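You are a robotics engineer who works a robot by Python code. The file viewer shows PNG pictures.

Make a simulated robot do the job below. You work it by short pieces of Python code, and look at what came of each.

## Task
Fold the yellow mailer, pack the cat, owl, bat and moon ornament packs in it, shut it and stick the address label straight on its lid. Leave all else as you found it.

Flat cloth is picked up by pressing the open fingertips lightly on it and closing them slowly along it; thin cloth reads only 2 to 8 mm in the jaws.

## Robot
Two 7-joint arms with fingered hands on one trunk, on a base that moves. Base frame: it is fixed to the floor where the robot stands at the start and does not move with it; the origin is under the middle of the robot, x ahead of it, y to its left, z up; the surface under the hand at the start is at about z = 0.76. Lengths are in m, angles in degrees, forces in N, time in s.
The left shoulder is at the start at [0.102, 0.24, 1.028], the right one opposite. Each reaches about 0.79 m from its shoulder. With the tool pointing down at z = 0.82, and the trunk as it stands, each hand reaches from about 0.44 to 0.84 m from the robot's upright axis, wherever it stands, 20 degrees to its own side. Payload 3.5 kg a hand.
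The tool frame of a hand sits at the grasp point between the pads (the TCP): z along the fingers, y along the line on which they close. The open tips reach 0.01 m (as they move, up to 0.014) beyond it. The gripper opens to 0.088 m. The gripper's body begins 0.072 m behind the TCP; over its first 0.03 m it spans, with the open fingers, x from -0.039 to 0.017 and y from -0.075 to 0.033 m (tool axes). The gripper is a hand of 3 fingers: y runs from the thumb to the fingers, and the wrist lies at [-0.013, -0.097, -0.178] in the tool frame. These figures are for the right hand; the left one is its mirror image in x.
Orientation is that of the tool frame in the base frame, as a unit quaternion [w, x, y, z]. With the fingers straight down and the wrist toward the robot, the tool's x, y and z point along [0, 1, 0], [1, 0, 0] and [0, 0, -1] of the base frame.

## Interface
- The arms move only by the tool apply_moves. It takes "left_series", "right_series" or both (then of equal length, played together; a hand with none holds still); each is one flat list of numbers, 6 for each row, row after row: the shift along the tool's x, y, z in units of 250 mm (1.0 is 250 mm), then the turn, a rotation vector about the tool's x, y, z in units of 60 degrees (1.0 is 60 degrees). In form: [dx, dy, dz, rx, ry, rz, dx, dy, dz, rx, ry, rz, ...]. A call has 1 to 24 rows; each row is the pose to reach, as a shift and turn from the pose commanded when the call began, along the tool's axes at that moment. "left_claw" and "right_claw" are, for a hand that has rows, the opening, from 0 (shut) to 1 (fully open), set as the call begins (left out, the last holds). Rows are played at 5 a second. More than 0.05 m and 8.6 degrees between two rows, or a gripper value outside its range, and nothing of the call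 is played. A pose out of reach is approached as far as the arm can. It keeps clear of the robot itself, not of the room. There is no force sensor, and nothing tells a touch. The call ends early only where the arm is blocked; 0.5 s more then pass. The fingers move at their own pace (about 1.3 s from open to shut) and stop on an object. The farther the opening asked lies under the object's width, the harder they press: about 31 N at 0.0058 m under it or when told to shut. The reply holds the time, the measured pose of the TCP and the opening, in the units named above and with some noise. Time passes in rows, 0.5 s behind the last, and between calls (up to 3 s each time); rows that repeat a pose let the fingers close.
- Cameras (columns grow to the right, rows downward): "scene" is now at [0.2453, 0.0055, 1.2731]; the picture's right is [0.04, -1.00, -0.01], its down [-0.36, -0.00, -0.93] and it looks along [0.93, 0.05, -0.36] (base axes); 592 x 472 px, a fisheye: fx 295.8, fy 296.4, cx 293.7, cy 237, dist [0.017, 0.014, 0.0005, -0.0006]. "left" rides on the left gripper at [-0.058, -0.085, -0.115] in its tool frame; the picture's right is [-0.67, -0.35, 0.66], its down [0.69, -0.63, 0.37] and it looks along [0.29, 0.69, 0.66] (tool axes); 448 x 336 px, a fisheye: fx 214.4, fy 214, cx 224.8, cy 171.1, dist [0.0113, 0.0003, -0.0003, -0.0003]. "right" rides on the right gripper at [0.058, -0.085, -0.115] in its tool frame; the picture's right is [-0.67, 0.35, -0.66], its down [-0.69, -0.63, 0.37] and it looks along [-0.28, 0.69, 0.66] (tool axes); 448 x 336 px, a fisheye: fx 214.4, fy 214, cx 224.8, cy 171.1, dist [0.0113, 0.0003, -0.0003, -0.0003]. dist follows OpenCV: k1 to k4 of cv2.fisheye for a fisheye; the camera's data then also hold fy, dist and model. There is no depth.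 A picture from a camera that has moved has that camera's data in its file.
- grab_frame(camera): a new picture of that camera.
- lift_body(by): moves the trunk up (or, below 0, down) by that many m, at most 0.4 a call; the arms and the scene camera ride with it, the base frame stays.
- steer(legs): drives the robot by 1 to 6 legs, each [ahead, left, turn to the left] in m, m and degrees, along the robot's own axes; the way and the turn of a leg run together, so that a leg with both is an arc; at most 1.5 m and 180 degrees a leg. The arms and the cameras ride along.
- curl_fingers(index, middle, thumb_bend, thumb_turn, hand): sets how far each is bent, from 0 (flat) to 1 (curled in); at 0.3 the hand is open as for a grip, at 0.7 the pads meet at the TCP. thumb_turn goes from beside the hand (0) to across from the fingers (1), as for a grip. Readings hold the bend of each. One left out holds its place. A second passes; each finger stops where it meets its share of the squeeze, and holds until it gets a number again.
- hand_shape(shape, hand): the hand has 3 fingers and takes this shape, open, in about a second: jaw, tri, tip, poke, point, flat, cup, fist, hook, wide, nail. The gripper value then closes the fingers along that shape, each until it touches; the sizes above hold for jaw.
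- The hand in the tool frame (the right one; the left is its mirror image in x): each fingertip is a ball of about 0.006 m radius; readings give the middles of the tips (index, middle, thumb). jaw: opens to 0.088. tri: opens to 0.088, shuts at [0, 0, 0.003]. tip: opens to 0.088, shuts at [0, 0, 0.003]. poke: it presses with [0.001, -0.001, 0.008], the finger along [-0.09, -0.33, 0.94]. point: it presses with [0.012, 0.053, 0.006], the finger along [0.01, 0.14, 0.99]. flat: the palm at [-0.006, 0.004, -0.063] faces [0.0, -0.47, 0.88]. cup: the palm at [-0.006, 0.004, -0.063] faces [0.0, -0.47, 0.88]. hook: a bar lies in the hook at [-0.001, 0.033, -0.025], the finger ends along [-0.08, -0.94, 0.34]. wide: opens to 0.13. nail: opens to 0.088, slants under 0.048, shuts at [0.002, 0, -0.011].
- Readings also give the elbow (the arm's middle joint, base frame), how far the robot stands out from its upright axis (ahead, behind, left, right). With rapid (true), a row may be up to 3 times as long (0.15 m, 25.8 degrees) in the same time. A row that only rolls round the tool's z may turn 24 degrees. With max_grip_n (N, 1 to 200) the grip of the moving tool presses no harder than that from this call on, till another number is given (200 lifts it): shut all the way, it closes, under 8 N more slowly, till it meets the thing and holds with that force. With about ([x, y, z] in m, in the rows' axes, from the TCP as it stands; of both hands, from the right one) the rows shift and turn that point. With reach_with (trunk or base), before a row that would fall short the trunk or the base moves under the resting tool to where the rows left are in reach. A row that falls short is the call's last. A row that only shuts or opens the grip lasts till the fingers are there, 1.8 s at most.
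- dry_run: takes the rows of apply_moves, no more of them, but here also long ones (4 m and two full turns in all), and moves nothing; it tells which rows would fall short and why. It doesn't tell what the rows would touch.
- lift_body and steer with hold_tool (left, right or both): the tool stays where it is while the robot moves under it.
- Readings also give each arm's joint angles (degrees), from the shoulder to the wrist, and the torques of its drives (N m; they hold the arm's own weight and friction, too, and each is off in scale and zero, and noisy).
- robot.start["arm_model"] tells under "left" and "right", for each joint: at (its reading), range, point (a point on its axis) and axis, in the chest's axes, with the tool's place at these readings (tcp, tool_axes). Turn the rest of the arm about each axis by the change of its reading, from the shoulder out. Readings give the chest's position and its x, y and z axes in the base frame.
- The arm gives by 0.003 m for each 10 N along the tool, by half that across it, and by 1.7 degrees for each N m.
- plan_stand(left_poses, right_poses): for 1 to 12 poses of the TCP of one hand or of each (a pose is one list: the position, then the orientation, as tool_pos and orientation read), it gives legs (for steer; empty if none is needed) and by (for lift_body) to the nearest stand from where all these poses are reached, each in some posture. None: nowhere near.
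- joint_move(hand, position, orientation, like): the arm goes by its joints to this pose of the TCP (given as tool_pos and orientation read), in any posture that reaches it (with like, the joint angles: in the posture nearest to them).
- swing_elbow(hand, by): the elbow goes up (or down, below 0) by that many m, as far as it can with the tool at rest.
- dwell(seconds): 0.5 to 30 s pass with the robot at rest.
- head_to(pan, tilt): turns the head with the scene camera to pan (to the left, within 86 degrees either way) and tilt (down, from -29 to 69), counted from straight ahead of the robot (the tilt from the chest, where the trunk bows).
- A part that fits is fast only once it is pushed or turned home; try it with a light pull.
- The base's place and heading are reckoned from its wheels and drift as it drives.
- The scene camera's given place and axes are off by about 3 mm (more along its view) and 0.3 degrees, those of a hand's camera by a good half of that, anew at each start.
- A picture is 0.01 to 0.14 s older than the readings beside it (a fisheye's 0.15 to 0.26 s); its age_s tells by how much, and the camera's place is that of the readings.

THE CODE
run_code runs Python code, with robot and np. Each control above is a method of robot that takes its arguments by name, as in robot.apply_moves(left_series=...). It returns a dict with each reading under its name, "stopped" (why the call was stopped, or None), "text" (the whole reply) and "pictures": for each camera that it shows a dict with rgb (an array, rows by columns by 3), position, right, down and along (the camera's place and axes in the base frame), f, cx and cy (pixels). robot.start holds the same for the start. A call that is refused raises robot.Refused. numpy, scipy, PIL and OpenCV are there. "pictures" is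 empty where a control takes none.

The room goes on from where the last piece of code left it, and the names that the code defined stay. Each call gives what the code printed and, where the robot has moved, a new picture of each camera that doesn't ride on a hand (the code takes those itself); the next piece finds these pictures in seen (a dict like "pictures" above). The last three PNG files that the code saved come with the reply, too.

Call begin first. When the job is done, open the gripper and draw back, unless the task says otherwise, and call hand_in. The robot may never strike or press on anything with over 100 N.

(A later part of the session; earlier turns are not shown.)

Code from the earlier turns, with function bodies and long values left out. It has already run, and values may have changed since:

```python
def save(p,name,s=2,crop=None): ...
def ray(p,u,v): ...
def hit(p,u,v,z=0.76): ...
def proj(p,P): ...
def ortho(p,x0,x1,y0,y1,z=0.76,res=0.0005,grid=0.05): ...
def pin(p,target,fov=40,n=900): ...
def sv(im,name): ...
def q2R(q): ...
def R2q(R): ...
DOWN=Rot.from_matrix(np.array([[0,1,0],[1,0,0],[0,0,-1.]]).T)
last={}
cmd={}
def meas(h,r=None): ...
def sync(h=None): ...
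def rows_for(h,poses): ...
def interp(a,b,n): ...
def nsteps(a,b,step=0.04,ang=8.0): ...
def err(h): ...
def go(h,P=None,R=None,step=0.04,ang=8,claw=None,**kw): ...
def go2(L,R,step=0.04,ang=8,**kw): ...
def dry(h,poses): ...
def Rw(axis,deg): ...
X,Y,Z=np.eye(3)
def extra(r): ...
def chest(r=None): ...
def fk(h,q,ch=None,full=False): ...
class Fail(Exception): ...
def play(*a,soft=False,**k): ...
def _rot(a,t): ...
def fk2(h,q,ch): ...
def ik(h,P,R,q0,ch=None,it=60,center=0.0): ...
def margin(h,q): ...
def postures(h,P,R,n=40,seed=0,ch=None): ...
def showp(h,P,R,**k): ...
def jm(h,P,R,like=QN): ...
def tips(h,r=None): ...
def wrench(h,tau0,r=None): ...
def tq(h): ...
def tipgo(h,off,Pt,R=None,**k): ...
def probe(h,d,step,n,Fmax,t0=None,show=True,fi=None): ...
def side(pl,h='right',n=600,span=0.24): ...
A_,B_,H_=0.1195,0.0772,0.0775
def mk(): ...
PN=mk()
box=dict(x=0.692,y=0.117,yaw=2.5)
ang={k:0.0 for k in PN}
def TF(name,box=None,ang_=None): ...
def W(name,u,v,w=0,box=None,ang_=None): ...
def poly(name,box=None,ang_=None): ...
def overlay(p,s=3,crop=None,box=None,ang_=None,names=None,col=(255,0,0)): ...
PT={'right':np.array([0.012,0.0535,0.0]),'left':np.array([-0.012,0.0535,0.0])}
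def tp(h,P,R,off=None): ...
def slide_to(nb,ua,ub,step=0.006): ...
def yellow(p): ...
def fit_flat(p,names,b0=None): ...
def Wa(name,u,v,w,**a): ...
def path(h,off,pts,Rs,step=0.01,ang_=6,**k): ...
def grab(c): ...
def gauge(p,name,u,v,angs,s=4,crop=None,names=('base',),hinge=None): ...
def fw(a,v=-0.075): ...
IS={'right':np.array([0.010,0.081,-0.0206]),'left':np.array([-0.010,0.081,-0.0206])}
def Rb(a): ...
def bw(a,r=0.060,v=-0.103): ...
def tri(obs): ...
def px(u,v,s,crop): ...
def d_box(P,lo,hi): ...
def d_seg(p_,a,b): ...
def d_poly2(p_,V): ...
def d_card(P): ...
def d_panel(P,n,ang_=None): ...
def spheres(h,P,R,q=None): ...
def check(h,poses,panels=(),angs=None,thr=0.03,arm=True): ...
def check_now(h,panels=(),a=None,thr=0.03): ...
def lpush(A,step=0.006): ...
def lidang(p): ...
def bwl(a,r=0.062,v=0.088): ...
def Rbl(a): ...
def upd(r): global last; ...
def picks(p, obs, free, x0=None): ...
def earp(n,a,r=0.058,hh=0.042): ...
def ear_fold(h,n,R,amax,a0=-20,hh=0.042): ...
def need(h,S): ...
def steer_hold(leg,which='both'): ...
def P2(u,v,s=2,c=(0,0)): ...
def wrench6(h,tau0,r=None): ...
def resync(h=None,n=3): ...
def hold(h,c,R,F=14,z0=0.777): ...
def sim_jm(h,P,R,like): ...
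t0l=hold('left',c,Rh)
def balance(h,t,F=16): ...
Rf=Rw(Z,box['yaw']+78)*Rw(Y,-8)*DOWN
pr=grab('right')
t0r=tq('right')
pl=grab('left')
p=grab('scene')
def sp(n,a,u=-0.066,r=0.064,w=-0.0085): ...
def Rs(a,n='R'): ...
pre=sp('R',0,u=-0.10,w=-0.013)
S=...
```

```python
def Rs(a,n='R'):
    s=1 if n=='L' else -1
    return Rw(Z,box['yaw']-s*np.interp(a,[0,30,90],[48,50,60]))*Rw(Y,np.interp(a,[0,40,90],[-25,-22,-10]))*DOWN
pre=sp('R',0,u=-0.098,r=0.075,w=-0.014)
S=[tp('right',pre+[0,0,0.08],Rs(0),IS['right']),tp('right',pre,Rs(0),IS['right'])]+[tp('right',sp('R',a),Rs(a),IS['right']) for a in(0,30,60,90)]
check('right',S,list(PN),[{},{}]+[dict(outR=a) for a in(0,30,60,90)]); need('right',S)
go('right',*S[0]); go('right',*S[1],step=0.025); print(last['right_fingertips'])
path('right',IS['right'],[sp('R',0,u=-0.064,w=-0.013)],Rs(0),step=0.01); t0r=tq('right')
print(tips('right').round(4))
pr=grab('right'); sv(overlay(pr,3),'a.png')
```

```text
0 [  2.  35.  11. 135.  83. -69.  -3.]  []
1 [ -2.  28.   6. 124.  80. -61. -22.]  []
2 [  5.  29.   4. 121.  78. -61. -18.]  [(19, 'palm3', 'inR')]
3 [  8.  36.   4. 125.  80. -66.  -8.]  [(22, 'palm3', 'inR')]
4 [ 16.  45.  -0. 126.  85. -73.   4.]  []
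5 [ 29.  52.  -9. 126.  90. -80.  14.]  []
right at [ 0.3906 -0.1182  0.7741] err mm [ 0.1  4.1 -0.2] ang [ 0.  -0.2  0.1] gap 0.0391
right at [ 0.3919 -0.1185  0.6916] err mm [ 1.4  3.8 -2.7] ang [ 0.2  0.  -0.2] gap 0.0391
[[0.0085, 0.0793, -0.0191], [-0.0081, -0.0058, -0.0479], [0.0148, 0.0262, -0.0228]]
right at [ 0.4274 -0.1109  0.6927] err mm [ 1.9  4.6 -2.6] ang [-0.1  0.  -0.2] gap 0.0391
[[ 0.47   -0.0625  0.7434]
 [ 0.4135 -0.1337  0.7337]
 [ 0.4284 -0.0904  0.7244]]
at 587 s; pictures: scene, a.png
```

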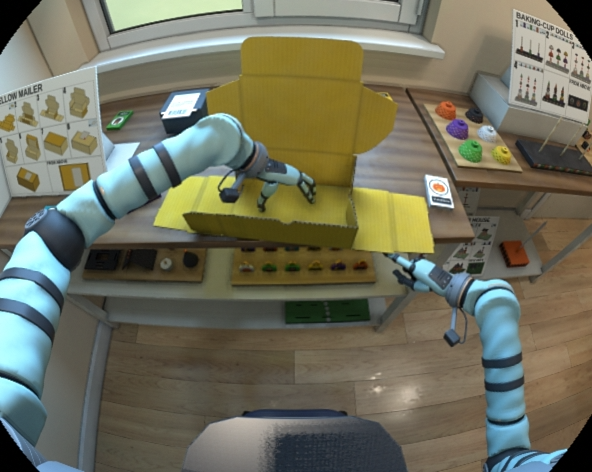

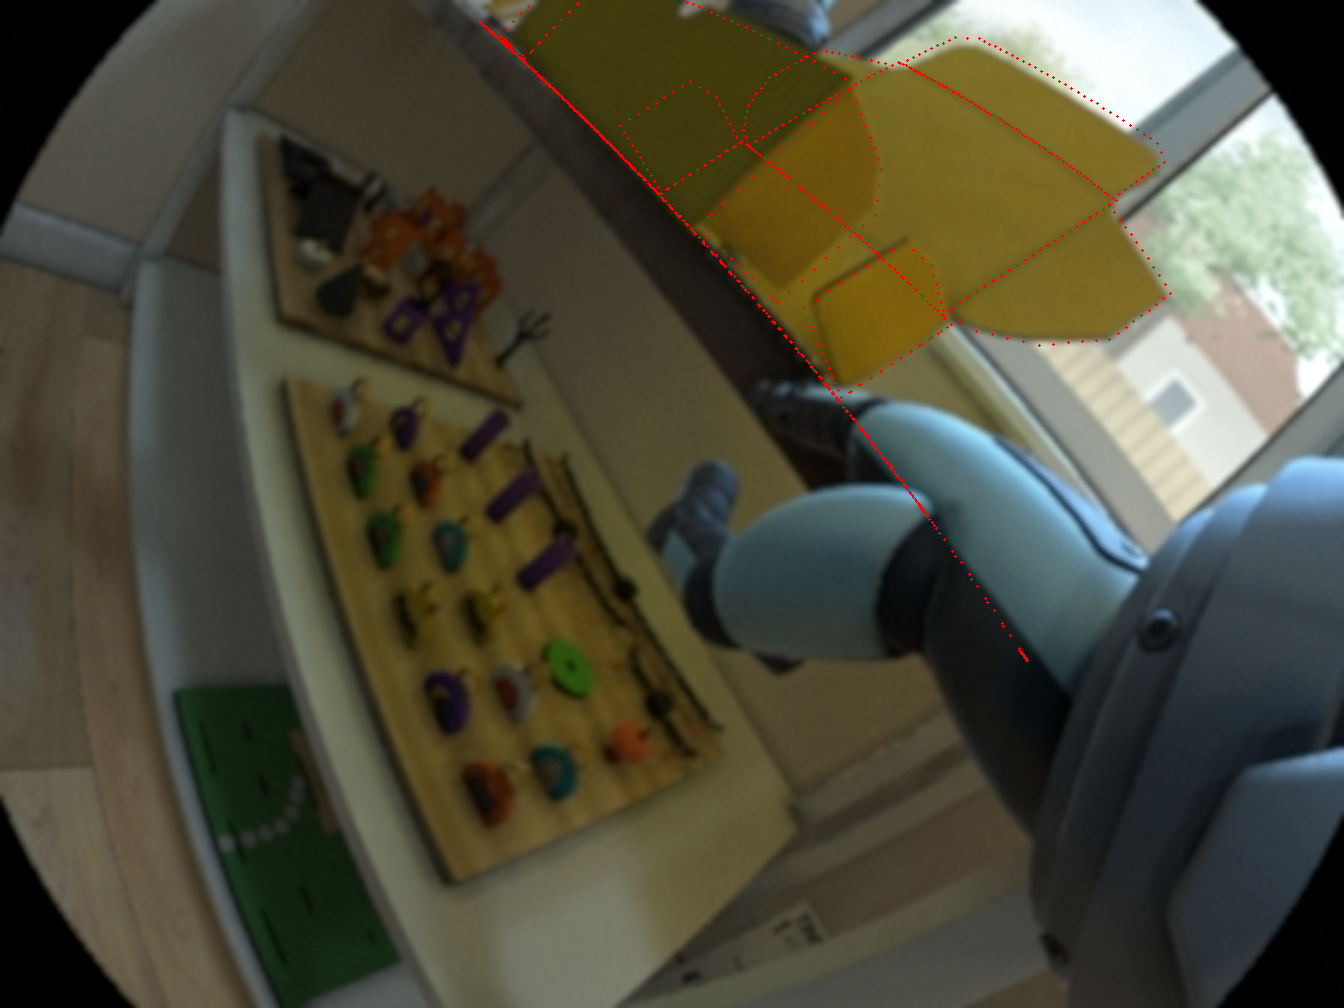

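```python
cmd['right']=(cmd['right'][0]+np.array([0.001,0.004,-0.002]),cmd['right'][1])
A=[0,6,12,19,26,33,40]
path('right',IS['right'],[sp('R',a,u=np.interp(a,[12,35],[-0.064,-0.052])) for a in A],[Rs(a) for a in A],step=0.008,ang_=4); print(wrench('right',t0r).round(1),wrench6('left',t0l))
A=[47,54,61,68,74]
path('right',IS['right'],[sp('R',a,u=-0.050) for a in A],[Rs(a) for a in A],step=0.008,ang_=4); print(wrench('right',t0r).round(1),wrench6('left',t0l))
ang['outR']=72
pl=grab('left'); sv(overlay(pl,2),'a.png')
p=grab('scene'); sv(overlay(p,4,(140,90,480,290)),'c.png')
```

```text
right at [ 0.441  -0.113   0.7466] err mm [ 1.  -1.1  0.2] ang [ 0.3  0.1 -0.2] gap 0.0458
[-5.5  0.8 -0.6] (array([-2.8,  5.2, 16.5]), array([ 0.06, -0.55,  0.4 ]))
right at [ 0.4456 -0.0939  0.7804] err mm [-1.3 -1.6 -0.6] ang [ 0.   0.2 -0. ] gap 0.033
[-7.9  2.8 -3.3] (array([ 1.1,  3. , 16.5]), array([ 0.5 ,  0.32, -0.13]))
at 595 s; pictures: scene, a.png, c.png
```

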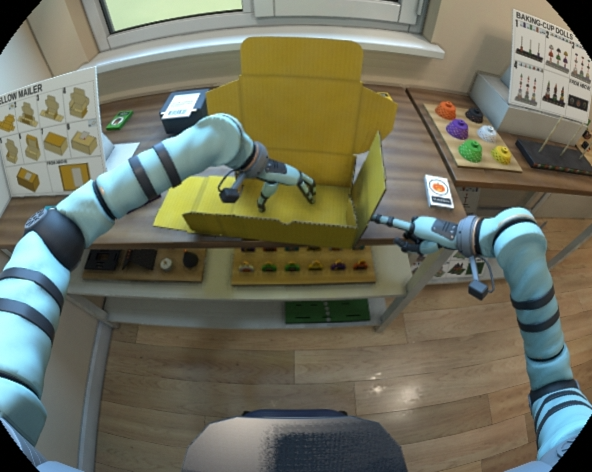

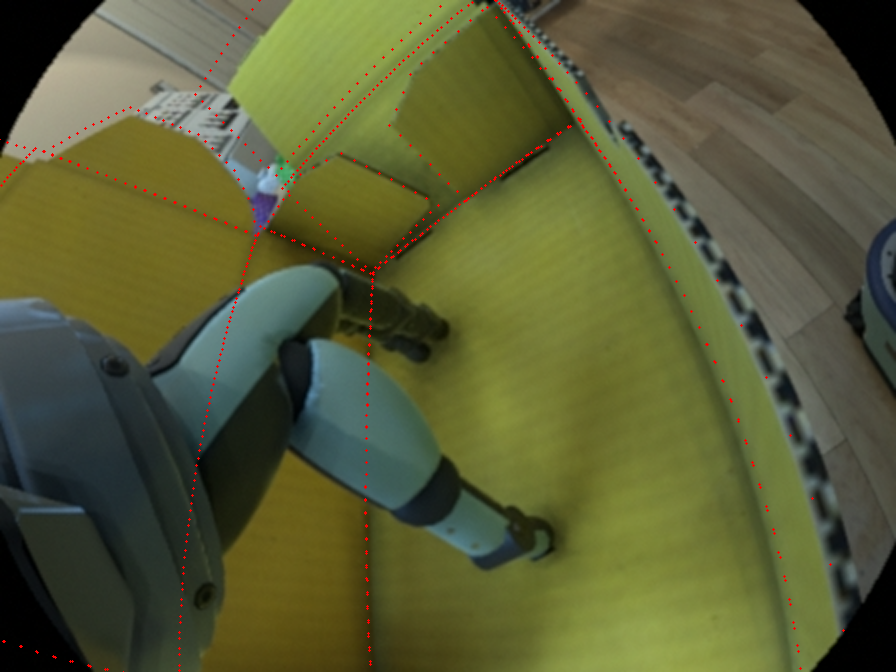

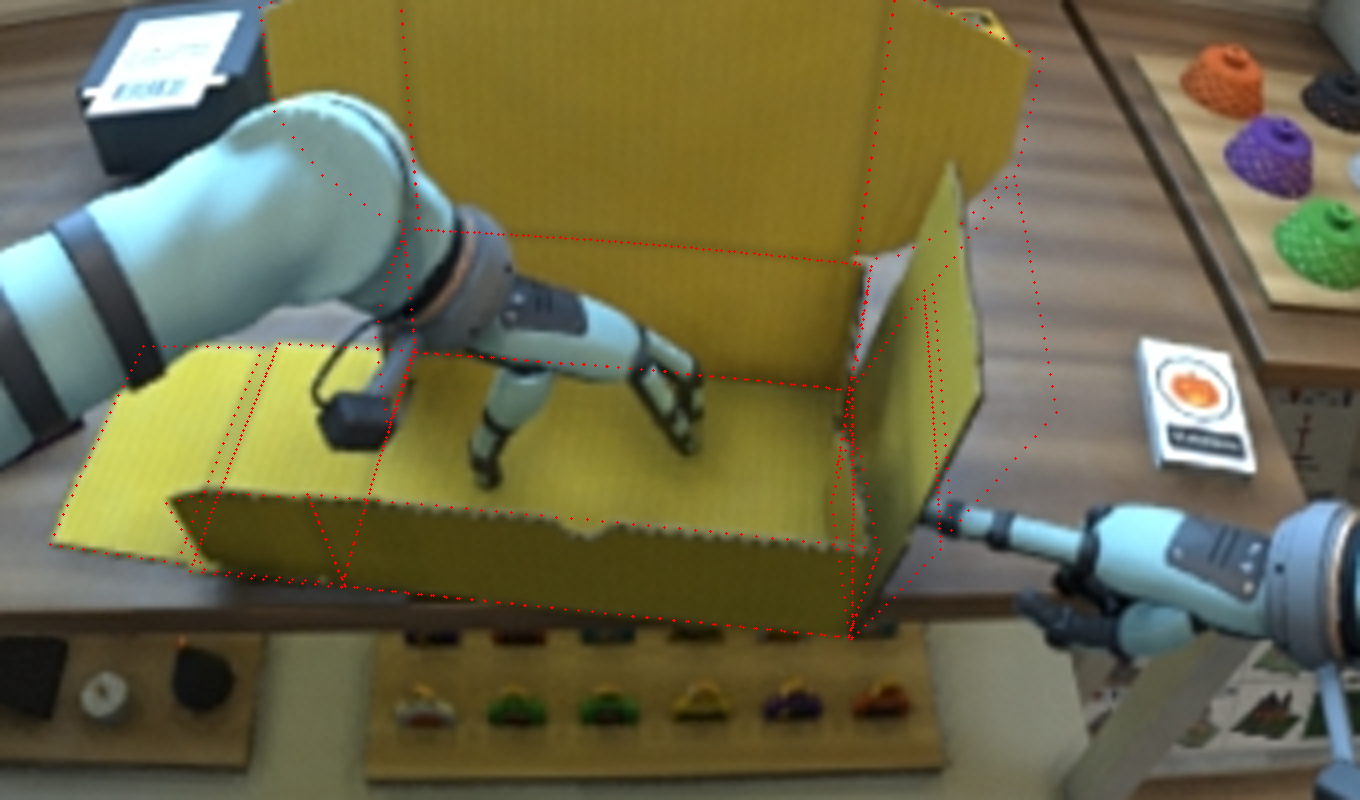

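```python
def toB(P): 
    Rm,t=TF('base'); return (Rm.T@(np.asarray(P)-t).T).T if np.ndim(P)==1 else (np.asarray(P)-t)@Rm
print(toB(tips('right')).round(4),last['right_fingertips'])
A=[78,82]
path('right',IS['right'],[sp('R',a,u=-0.050) for a in A],[Rs(a) for a in A],step=0.004,ang_=4); print(wrench('right',t0r).round(1),toB(tips('right')[0]).round(4))
ang['outR']=88
pl=grab('left'); sv(overlay(pl,2),'a.png')
p=grab('scene'); sv(overlay(p,6,(280,110,460,270)),'b.png')
A=[72,60,48,38]
path('right',IS['right'],[sp('R',a,u=-0.052) for a in A],[Rs(a) for a in A],step=0.012,ang_=5)
go('right',cmd['right'][0]+[-0.045,-0.03,0.0],step=0.02)
ang['outR']=53
p=grab('scene'); sv(overlay(p,4,(140,90,480,290)),'c.png')
```

```text
[[-0.0468 -0.1593  0.0481]
 [-0.0848 -0.2332  0.0643]
 [-0.0841 -0.1897  0.0476]] [[-0.0001, 0.0707, -0.0125], [-0.0081, -0.0058, -0.0479], [0.0148, 0.0262, -0.0228]]
right at [ 0.4474 -0.0879  0.7885] err mm [-1.2 -2.1  2. ] ang [ 0.1  0.3 -0. ] gap 0.0377
[-7.9  1.  -3.4] [-0.0603 -0.1352  0.063 ]
right at [ 0.4385 -0.1123  0.7459] err mm [-1.1  0.5  1.6] ang [ 0.3 -0.   0.1] gap 0.0405
right at [ 0.3949 -0.1434  0.7459] err mm [ 0.3 -0.6  1.6] ang [ 0.3 -0.   0.1] gap 0.0389
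at 603 s; pictures: scene, a.png, b.png, c.png
```

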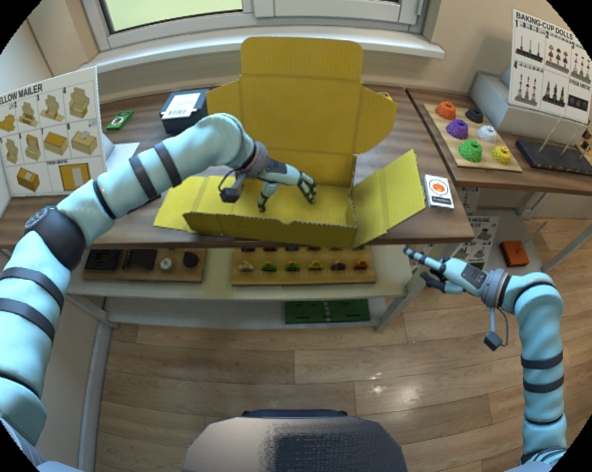

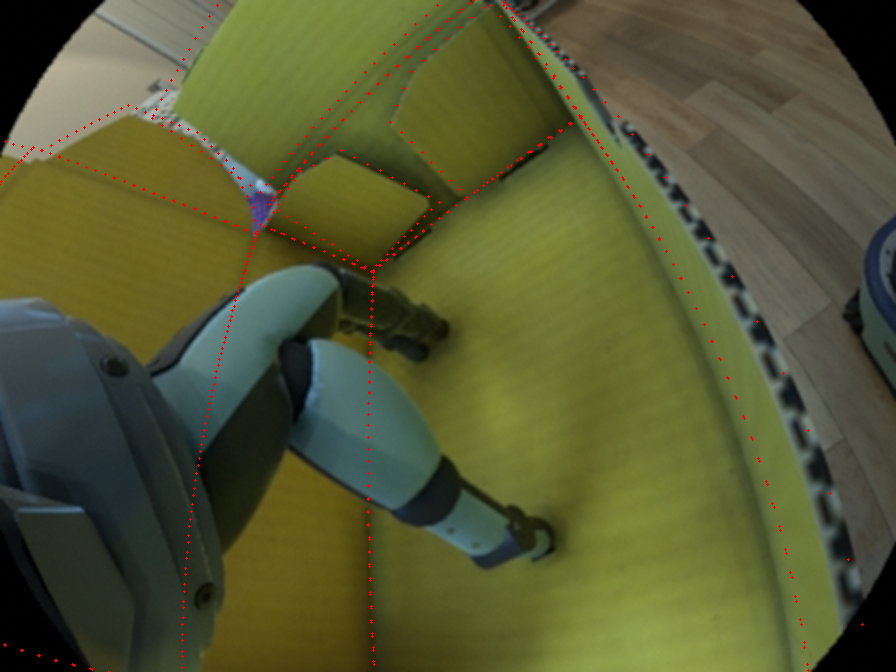

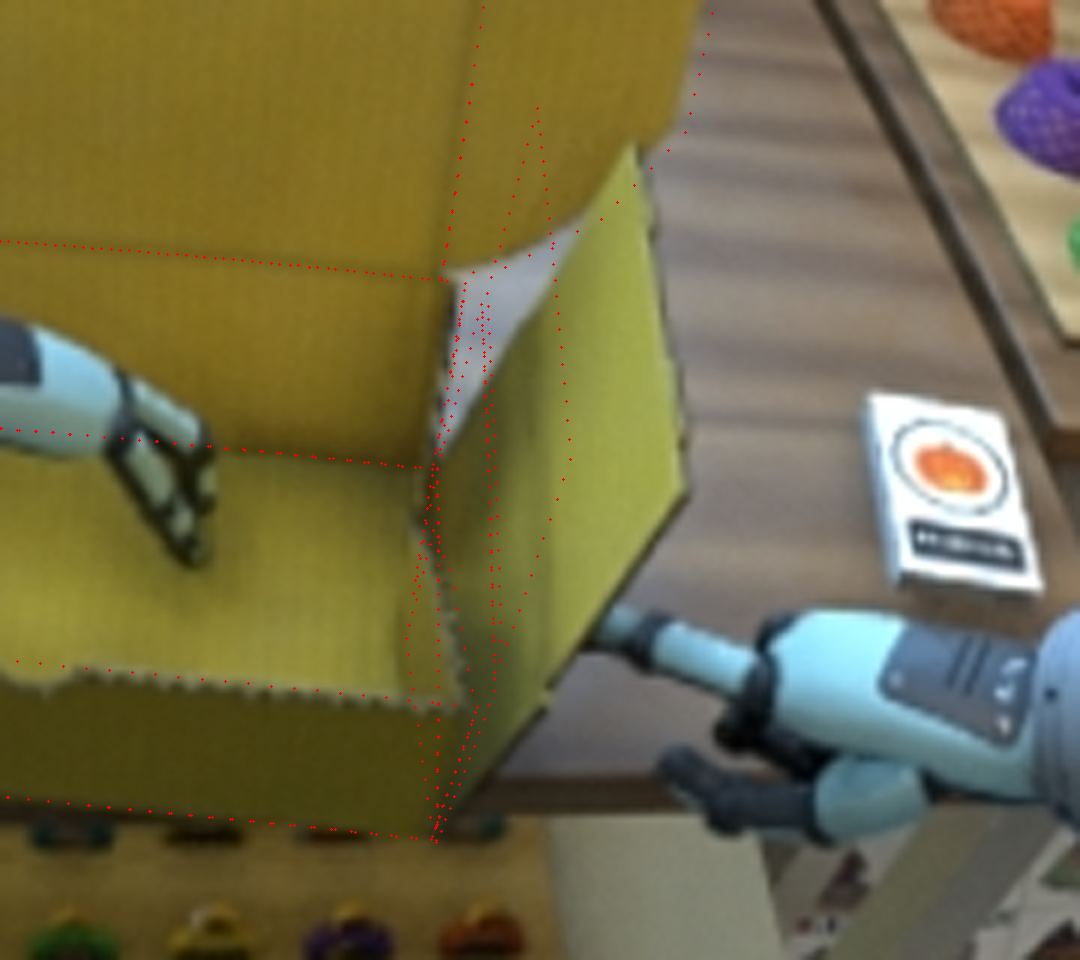

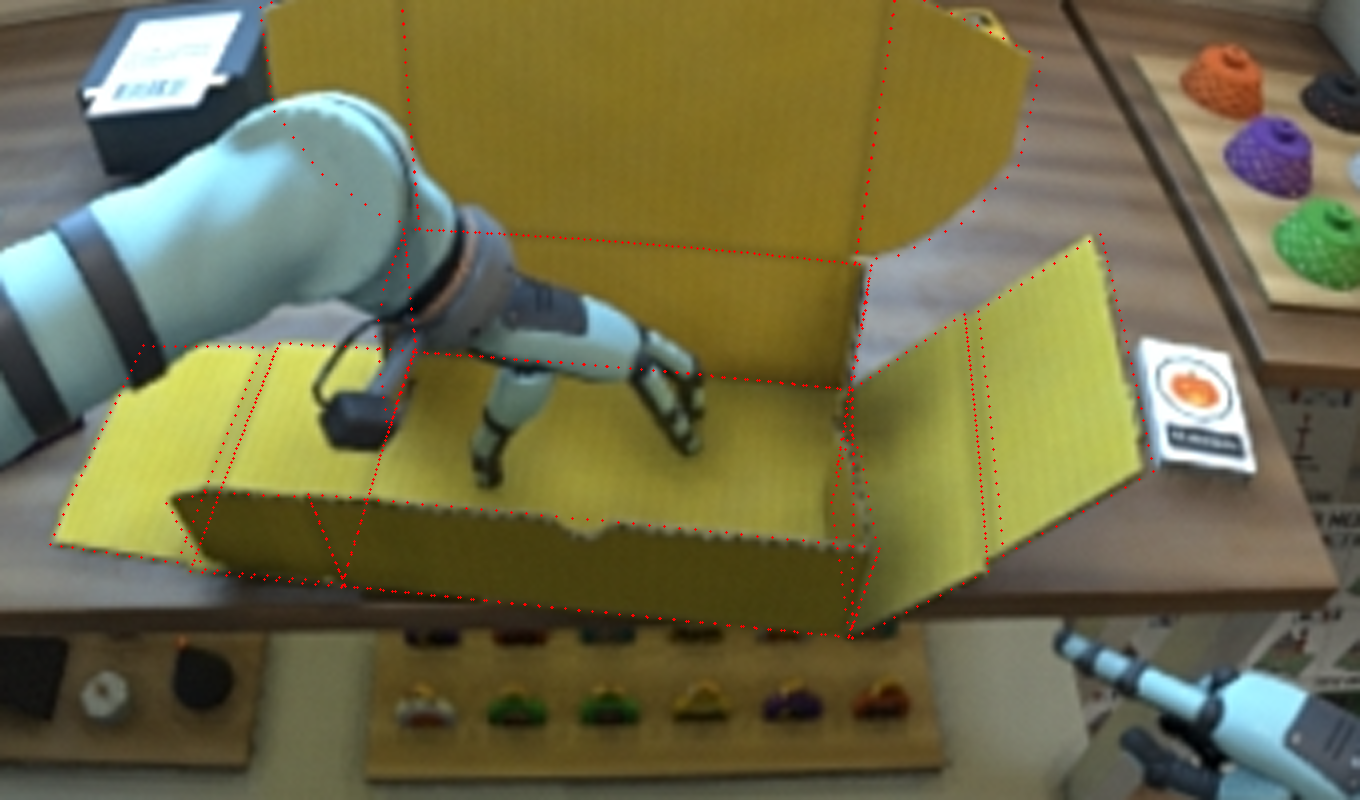

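```python
go('left',cmd['left'][0]+[0,0,0.012],step=0.003)
Rh=cmd['left'][1]; c=W('base',0.0,0.050)
go('left',[c[0],c[1],0.785],Rh,step=0.02)
t0l=hold('left',c,Rh); balance('left',t0l,17); check_now('left',list(PN))
go('right',cmd['right'][0]+[0.02,-0.05,0.13],Rw(Z,65)*Rw(Y,-20)*DOWN,step=0.035)
upd(robot.hand_shape(shape='jaw',hand='right'))
pl=grab('left'); sv(overlay(pl,3,names=['base']),'a.png')
```

```text
left at [0.5591 0.1204 0.7755] err mm [-0.4 -0.1 -0.4] ang [ 0.1 -0.   0.2] gap 0.0819
left at [0.5598 0.1607 0.7859] err mm [0.7 1.9 0.9] ang [-0.1 -0.   0.2] gap 0.0835
hold [-0.8  1.7 16.7] tool moment [ 0.19  0.07 -0.03] [0.5591 0.1588 0.763 ] [[0.566, 0.109, 0.771], [0.58, 0.112, 0.77], [0.548, 0.208, 0.768]]
  F [-0.8  1.7 16.7] 16.6 Mx 0.19
left [78.2, 44.0, -57.6, 81.2, 110.6, -65.7, -14.7] []
right at [ 0.412  -0.195   0.8738] err mm [-2.6 -2.2 -0.5] ang [ 0.3  0.  -0.2] gap 0.0389
at 614 s; pictures: scene, a.png
```

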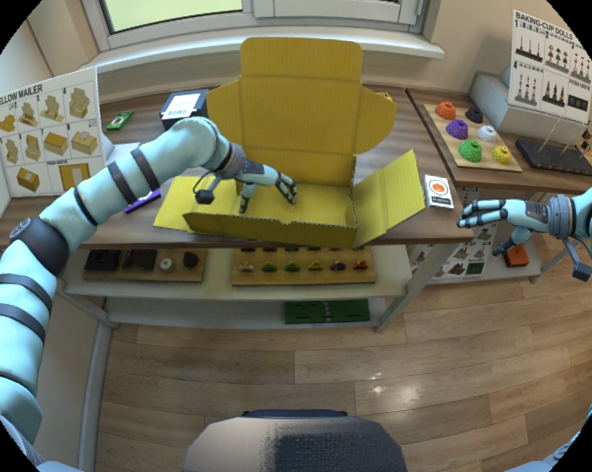

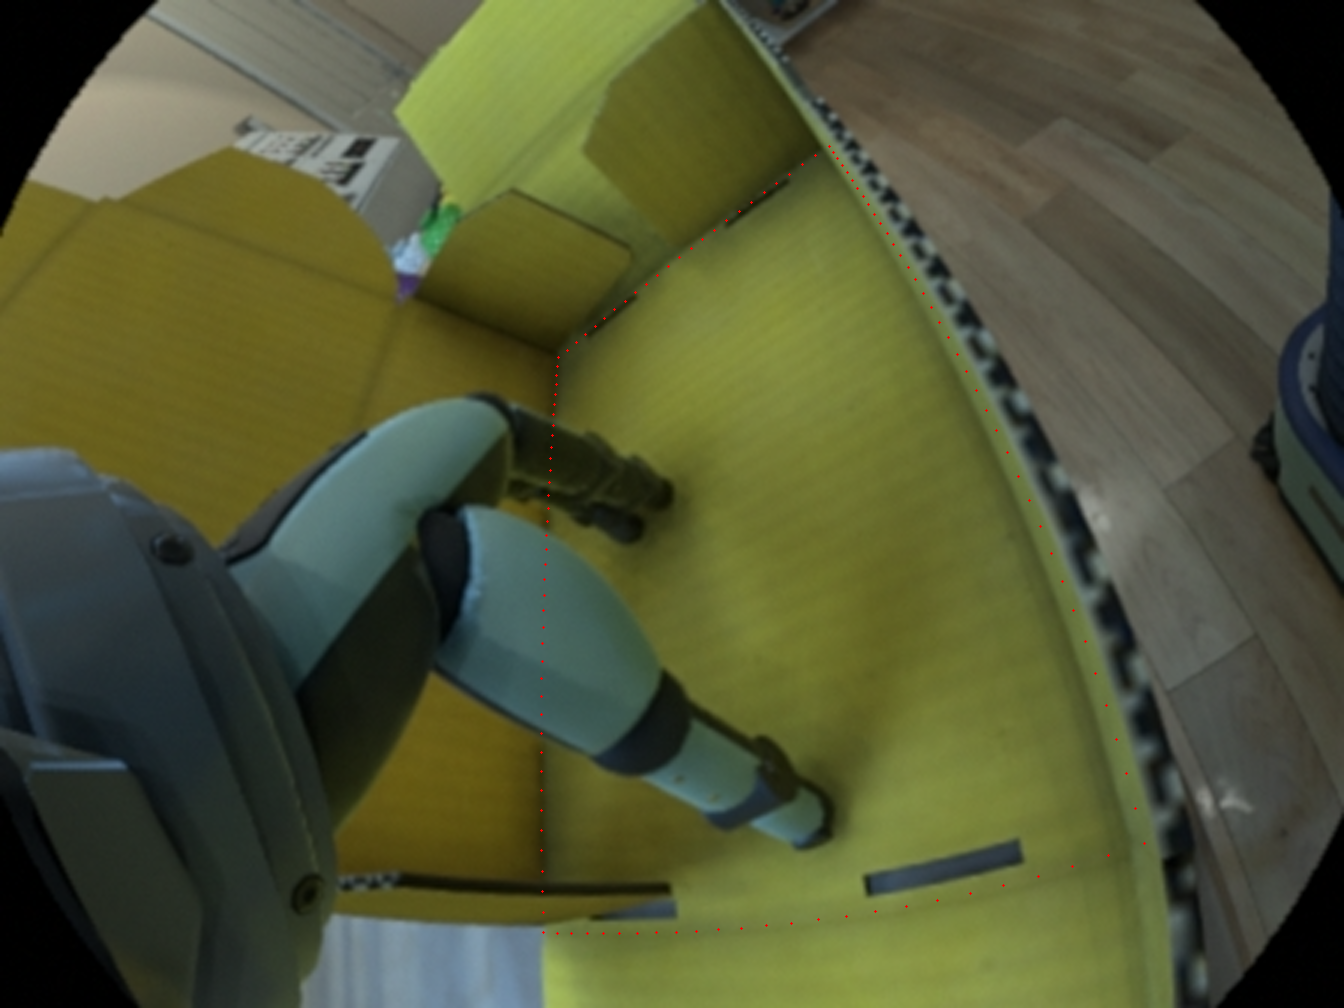

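```python
o=[('base',-0.0565,0.115,P2(1021,852,3)),('base',-0.025,0.115,P2(866,885,3)),('base',0.025,0.115,P2(677,910,3)),('base',-0.0565,-0.115,P2(788,182,3)),('base',-0.025,-0.115,P2(727,225,3)),('base',0.025,-0.115,P2(637,297,3)),('base',0.0565,-0.115,P2(588,336,3))]
print(picks(pl,o,['x','y','yaw']),picks(pl,o,['x','y','yaw','z']),box)
box.update(picks(pl,o,['x','y','yaw'])[0])
JF={'right':np.array([-0.002,0.0495,0.003]),'left':np.array([0.002,0.0495,0.003])}
def rp(n,t1,t2,rho=0.058,w=-0.0075,u=0.0):
    s=1 if n=='L' else -1
    return Wa('in'+n,u,s*(A_+0.0875+rho),w,**{'out'+n:t1,'st'+n:t2/2,'in'+n:t2/2})
def Rj(n,pit): return Rw(Z,box['yaw']+(-90 if n=='L' else 90))*Rw(Y,pit)*DOWN
SEQ=[(45,0,-25),(53,0,-25),(65,10,-25),(77,20,-22),(88,32,-18),(88,50,-12),(88,70,-6),(88,90,0),(88,110,0)]
S=[tp('right',rp('R',a,b),Rj('R',c_),JF['right']) for a,b,c_ in SEQ]
for (a,b,c_) in SEQ: print(toB(rp('R',a,b)).round(4))
check('right',S,list(PN),[dict(outR=max(a,53),stR=b/2,inR=b/2) for a,b,c_ in SEQ]); need('right',S)
```

```text
({'x': 0.5532, 'y': 0.1084, 'yaw': -6.9889}, np.float64(0.8)) ({'x': 0.5533, 'y': 0.1083, 'yaw': -7.0204, 'z': 0.7607}, np.float64(0.5)) {'x': np.float64(0.5531), 'y': np.float64(0.1092), 'yaw': np.float64(-6.85)}
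[-0.     -0.2277  0.0976]
[-0.     -0.2131  0.1117]
[ 0.     -0.178   0.1337]
[-0.     -0.1381  0.1439]
[ 0.     -0.0977  0.1412]
[ 0.     -0.0809  0.1312]
[-0.     -0.0667  0.1148]
[ 0.     -0.0588  0.0947]
[-0.     -0.058   0.0733]
0 [  46.   50.   -1.   80.  142. -108.  -31.]  []
1 [  48.   49.   -0.   82.  141. -108.  -27.]  []
2 [  51.   47.   -2.   85.  138. -106.  -22.]  []
3 [  56.   45.   -6.   88.  132. -103.  -17.]  []
4 [  60.   43.  -12.   89.  127. -101.  -13.]  []
5 [  65.   44.  -18.   89.  124. -101.  -10.]  []
6 [  69.   44.  -25.   88.  121. -100.   -7.]  []
7 [  72.   44.  -31.   87.  119. -100.   -5.]  []
8 [ 70.  43. -32.  87. 116. -98.  -7.]  []
at 614 s; pictures: scene
```

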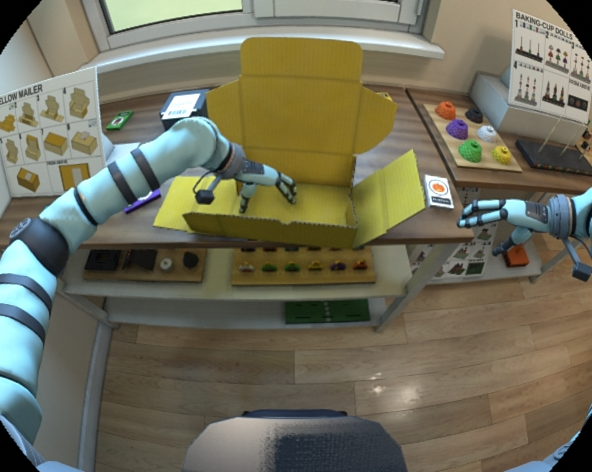

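```python
go('right',S[0][0]+np.array([-0.02,-0.02,0.0]),S[0][1],step=0.035,claw=1)
go('right',*S[0],step=0.02); t0r=tq('right')
for i in range(1,6):
    go('right',*S[i],step=0.008,ang=3,verbose=False); print(SEQ[i],wrench6('right',t0r)[0],wrench6('left',t0l)[0],toB(tips('right')[0]).round(4))
ang.update(outR=88,stR=25,inR=25)
pl=grab('left'); sv(overlay(pl,2),'a.png')
p=grab('scene'); sv(overlay(p,6,(260,100,460,270)),'b.png')
pr=grab('right'); sv(overlay(pr,2),'c.png')
```

```text
right at [ 0.4945 -0.1844  0.8413] err mm [-3.4 -1.3  0.7] ang [0.2 0.2 0.1] gap 0.0869
right at [ 0.5173 -0.1649  0.8428] err mm [-0.6 -1.8  2.2] ang [ 0.   0.2 -0.1] gap 0.0869
(53, 0, -25) [-2.6 -0.8  0.4] [ 0.3  2.8 16.6] [-0.0064 -0.2169  0.111 ]
(65, 10, -25) [-5.6 -2.6  0.8] [-2.4  2.8 16.6] [-0.0062 -0.1829  0.1322]
(77, 20, -22) [-12.2  -5.   -1.3] [-1.3  2.3 16.7] [-0.0058 -0.1425  0.1434]
(88, 32, -18) [-14.5  -8.   -1.8] [-5.   4.  16.6] [-0.0073 -0.1009  0.142 ]
(88, 50, -12) [-17.4 -11.4  -1.6] [-0.5  2.7 16.8] [-0.0072 -0.0843  0.1324]
at 626 s; pictures: scene, a.png, b.png, c.png
```

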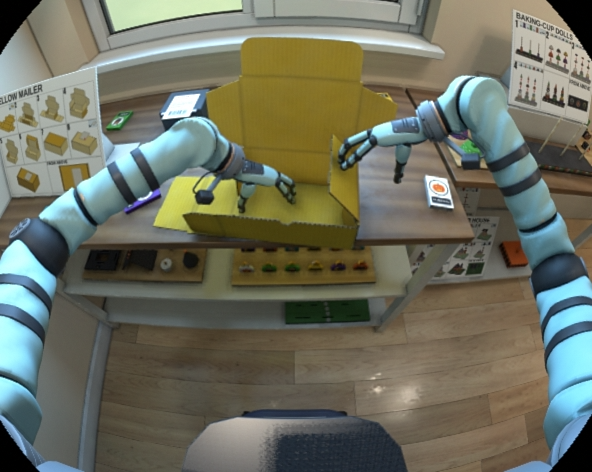

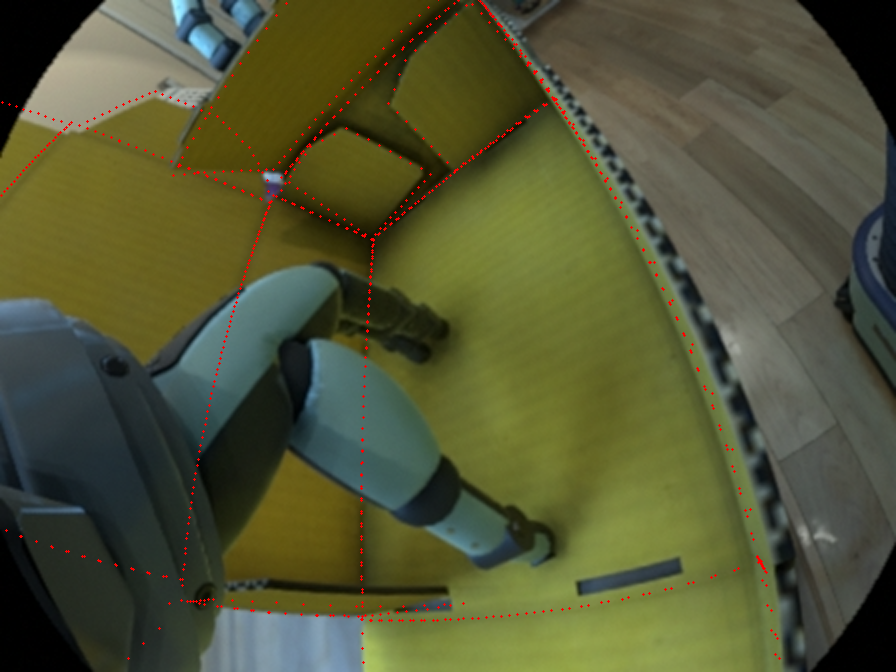

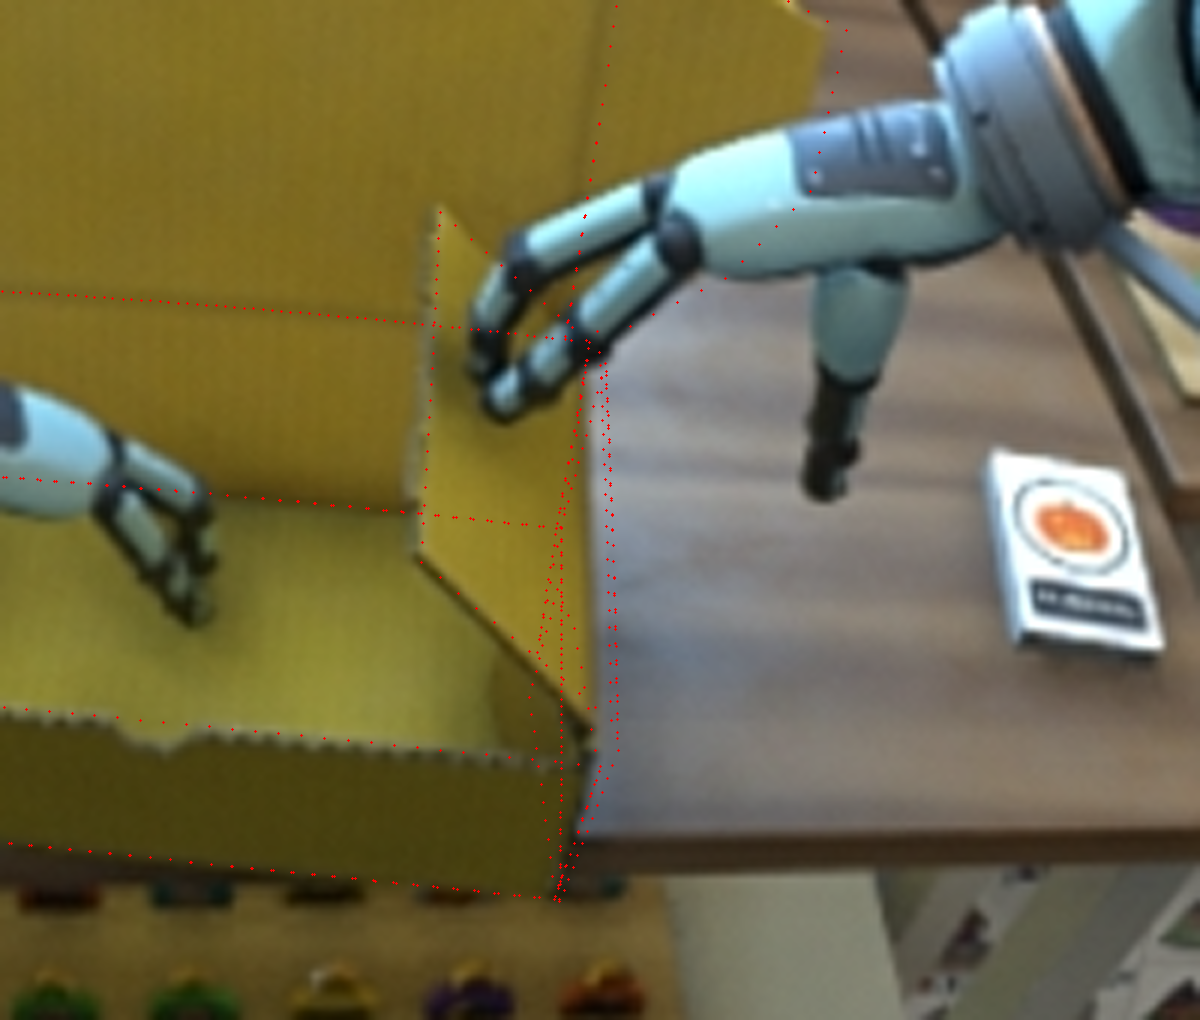

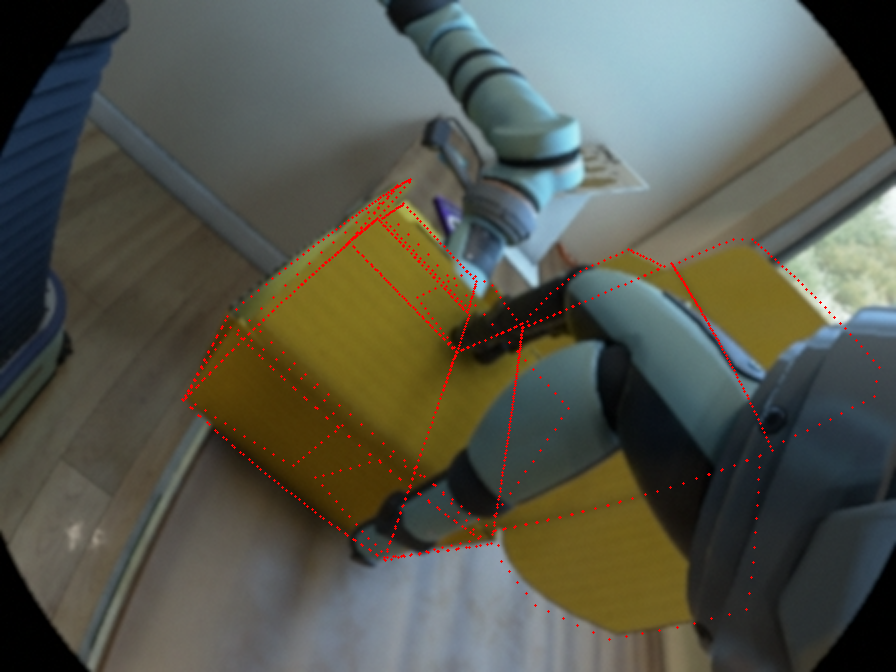

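```python
for i in range(6,9):
    t=tq('right')
    go('right',*S[i],step=0.008,ang=3,verbose=False); print(SEQ[i],wrench('right',t).round(1),wrench6('left',t0l)[0],toB(tips('right')).round(4).tolist())
ang.update(outR=88,stR=55,inR=55)
pl=grab('left'); sv(overlay(pl,2),'a.png')
p=grab('scene'); sv(overlay(p,6,(260,100,460,270)),'b.png')
pr=grab('right'); sv(overlay(pr,2),'c.png')
```

```text
(88, 70, -6) [-2.4 -0.6 -0.7] [-1.8  2.9 17.2] [[-0.0053, -0.0702, 0.1165], [0.008, -0.0665, 0.1165], [-0.0014, -0.1663, 0.1077]]
(88, 90, 0) [1.7 1.1 0.2] [-3.   4.4 17.2] [[-0.0074, -0.0619, 0.0968], [0.006, -0.0584, 0.0965], [-0.0038, -0.1584, 0.0982]]
(88, 110, 0) [ 0.3 -0.3  2.2] [-5.3  5.  16.4] [[-0.0068, -0.0591, 0.0792], [0.0069, -0.0598, 0.0766], [-0.0025, -0.1598, 0.0788]]
at 633 s; pictures: scene, a.png, b.png, c.png
```

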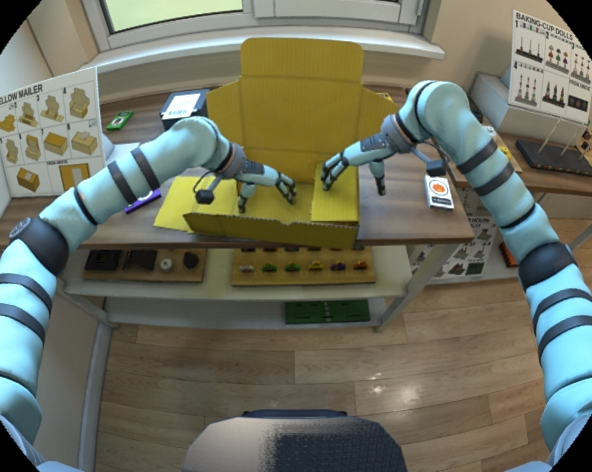

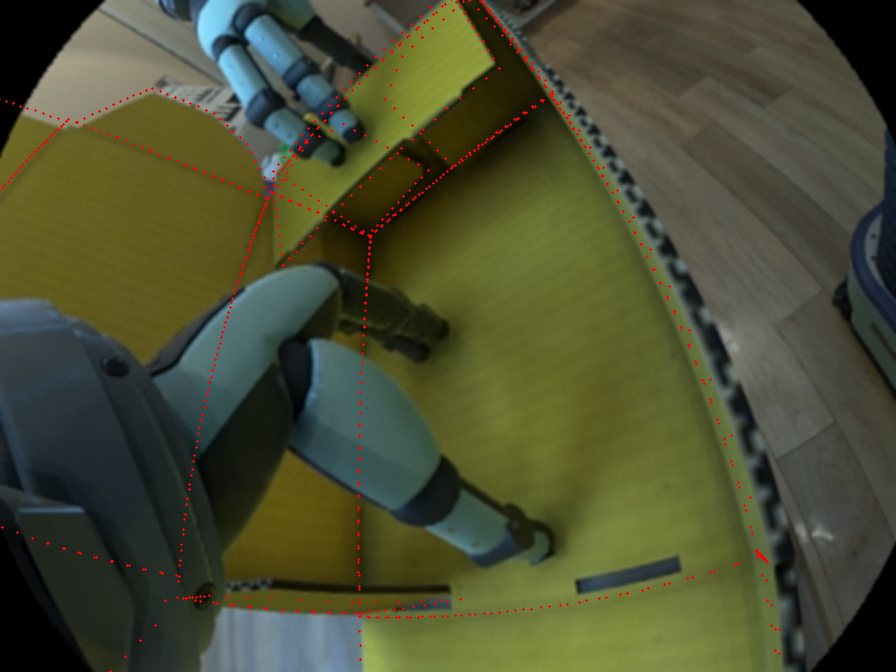

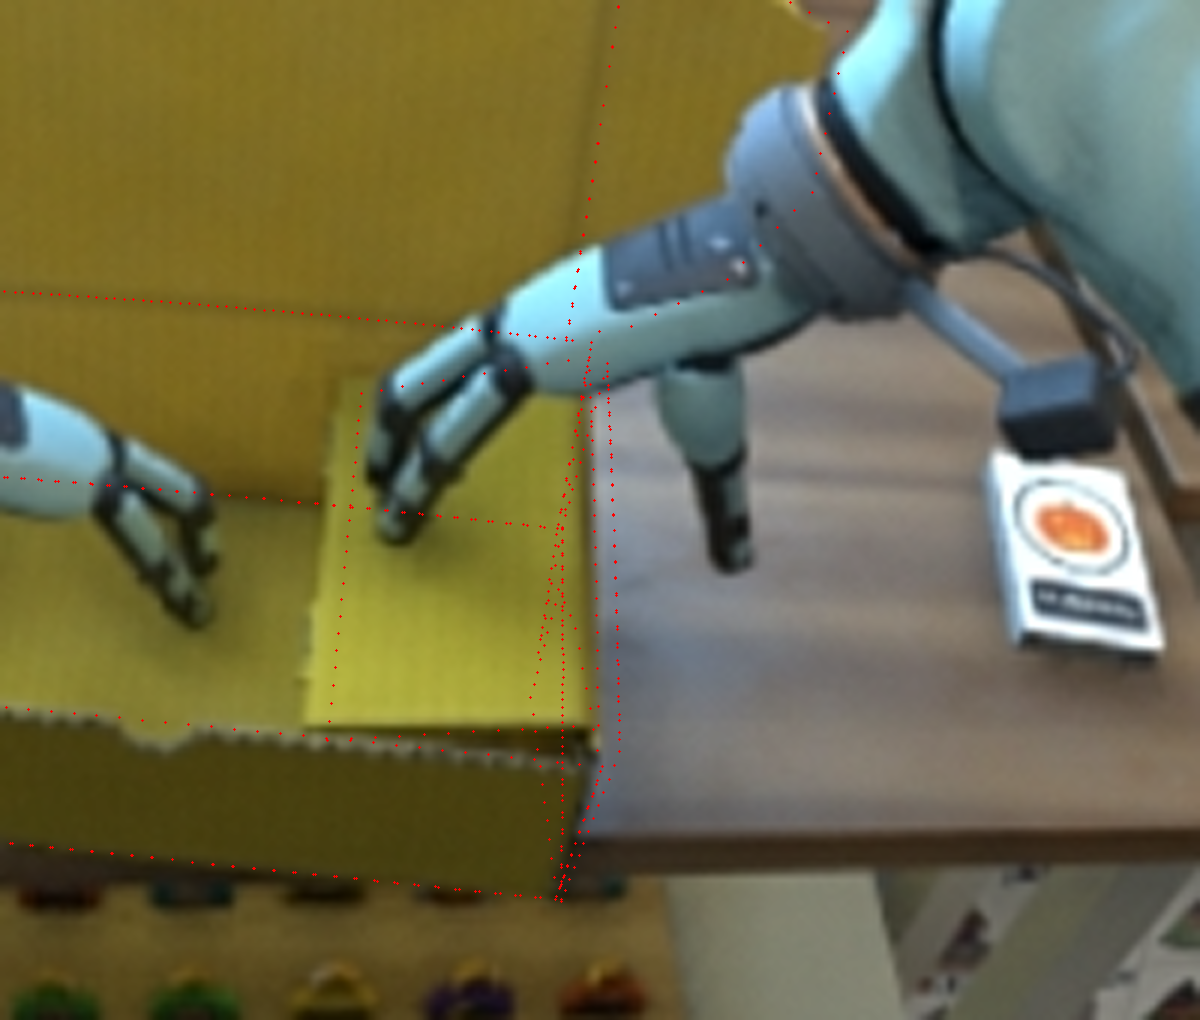

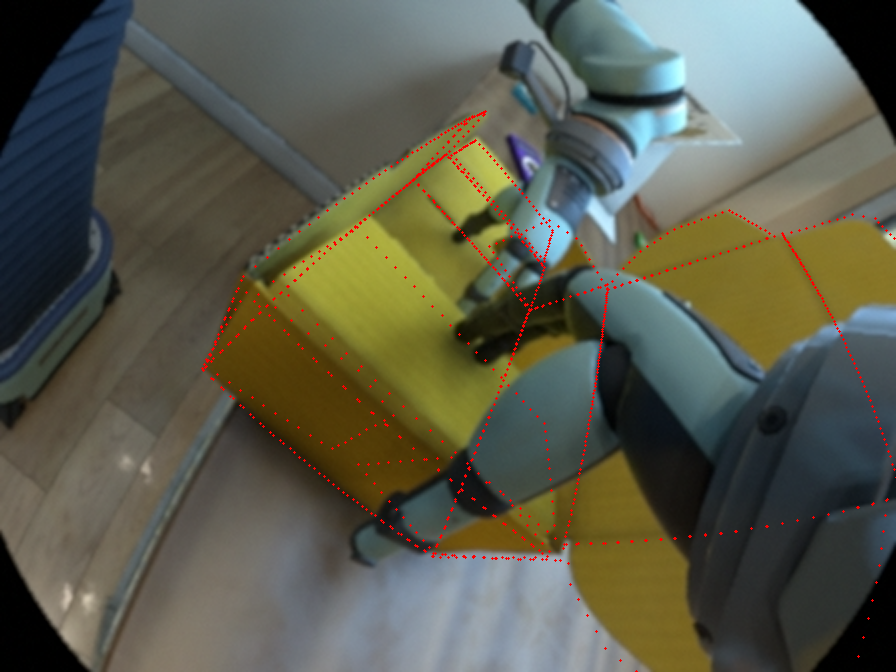

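```python
def roll_step(h,n,t2,vt,grip=12,rho=0.058):
    s=1 if n=='L' else -1
    f=toB(rp(n,89,t2,rho=rho)); d=abs(s*vt-f[1]); c=float(np.clip((d-0.013)/0.087,0,1))
    P=W('base',0.0,(f[1]+s*vt)/2,f[2]+0.003)
    t=tq(h); go(h,P,Rj(n,0),step=0.006,claw=c,max_grip_n=grip,verbose=False)
    print(t2,'claw %.2f'%c,'gap',last[h+'_finger_gap'],wrench(h,t).round(1),toB(tips(h)).round(4).tolist())
for t2,vt in((119,0.146),(128,0.140),(137,0.135),(146,0.132),(155,0.130)):
    roll_step('right','R',t2,vt)
ang.update(outR=89,stR=77,inR=77)
pl=grab('left'); sv(overlay(pl,2),'a.png')
p=grab('scene'); sv(overlay(p,6,(260,100,460,270)),'b.png')
pr=grab('right'); sv(overlay(pr,2),'c.png')
```

```text
119 claw 0.85 gap 0.0753 [ 0.4  0.6 -0. ] [[-0.0048, -0.0604, 0.0642], [0.0095, -0.0583, 0.0656], [0.0009, -0.1471, 0.0665]]
128 claw 0.74 gap 0.0622 [-2.2  2.3  4.2] [[-0.0068, -0.062, 0.0593], [0.0066, -0.0585, 0.059], [-0.002, -0.1316, 0.0589]]
137 claw 0.63 gap 0.0576 [0.5 3.1 5.8] [[-0.0053, -0.0614, 0.0548], [0.0093, -0.0578, 0.0551], [-0.0002, -0.1307, 0.0534]]
146 claw 0.52 gap 0.0532 [ 2.9  2.6 10.8] [[-0.0061, -0.0612, 0.0526], [0.0083, -0.0591, 0.0535], [-0.0006, -0.1243, 0.0499]]
155 claw 0.42 gap 0.0539 [0.6 1.3 7.7] [[-0.0056, -0.0612, 0.0512], [0.0075, -0.0594, 0.0519], [-0.0007, -0.1263, 0.0475]]
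at 642 s; pictures: scene, a.png, b.png, c.png
```

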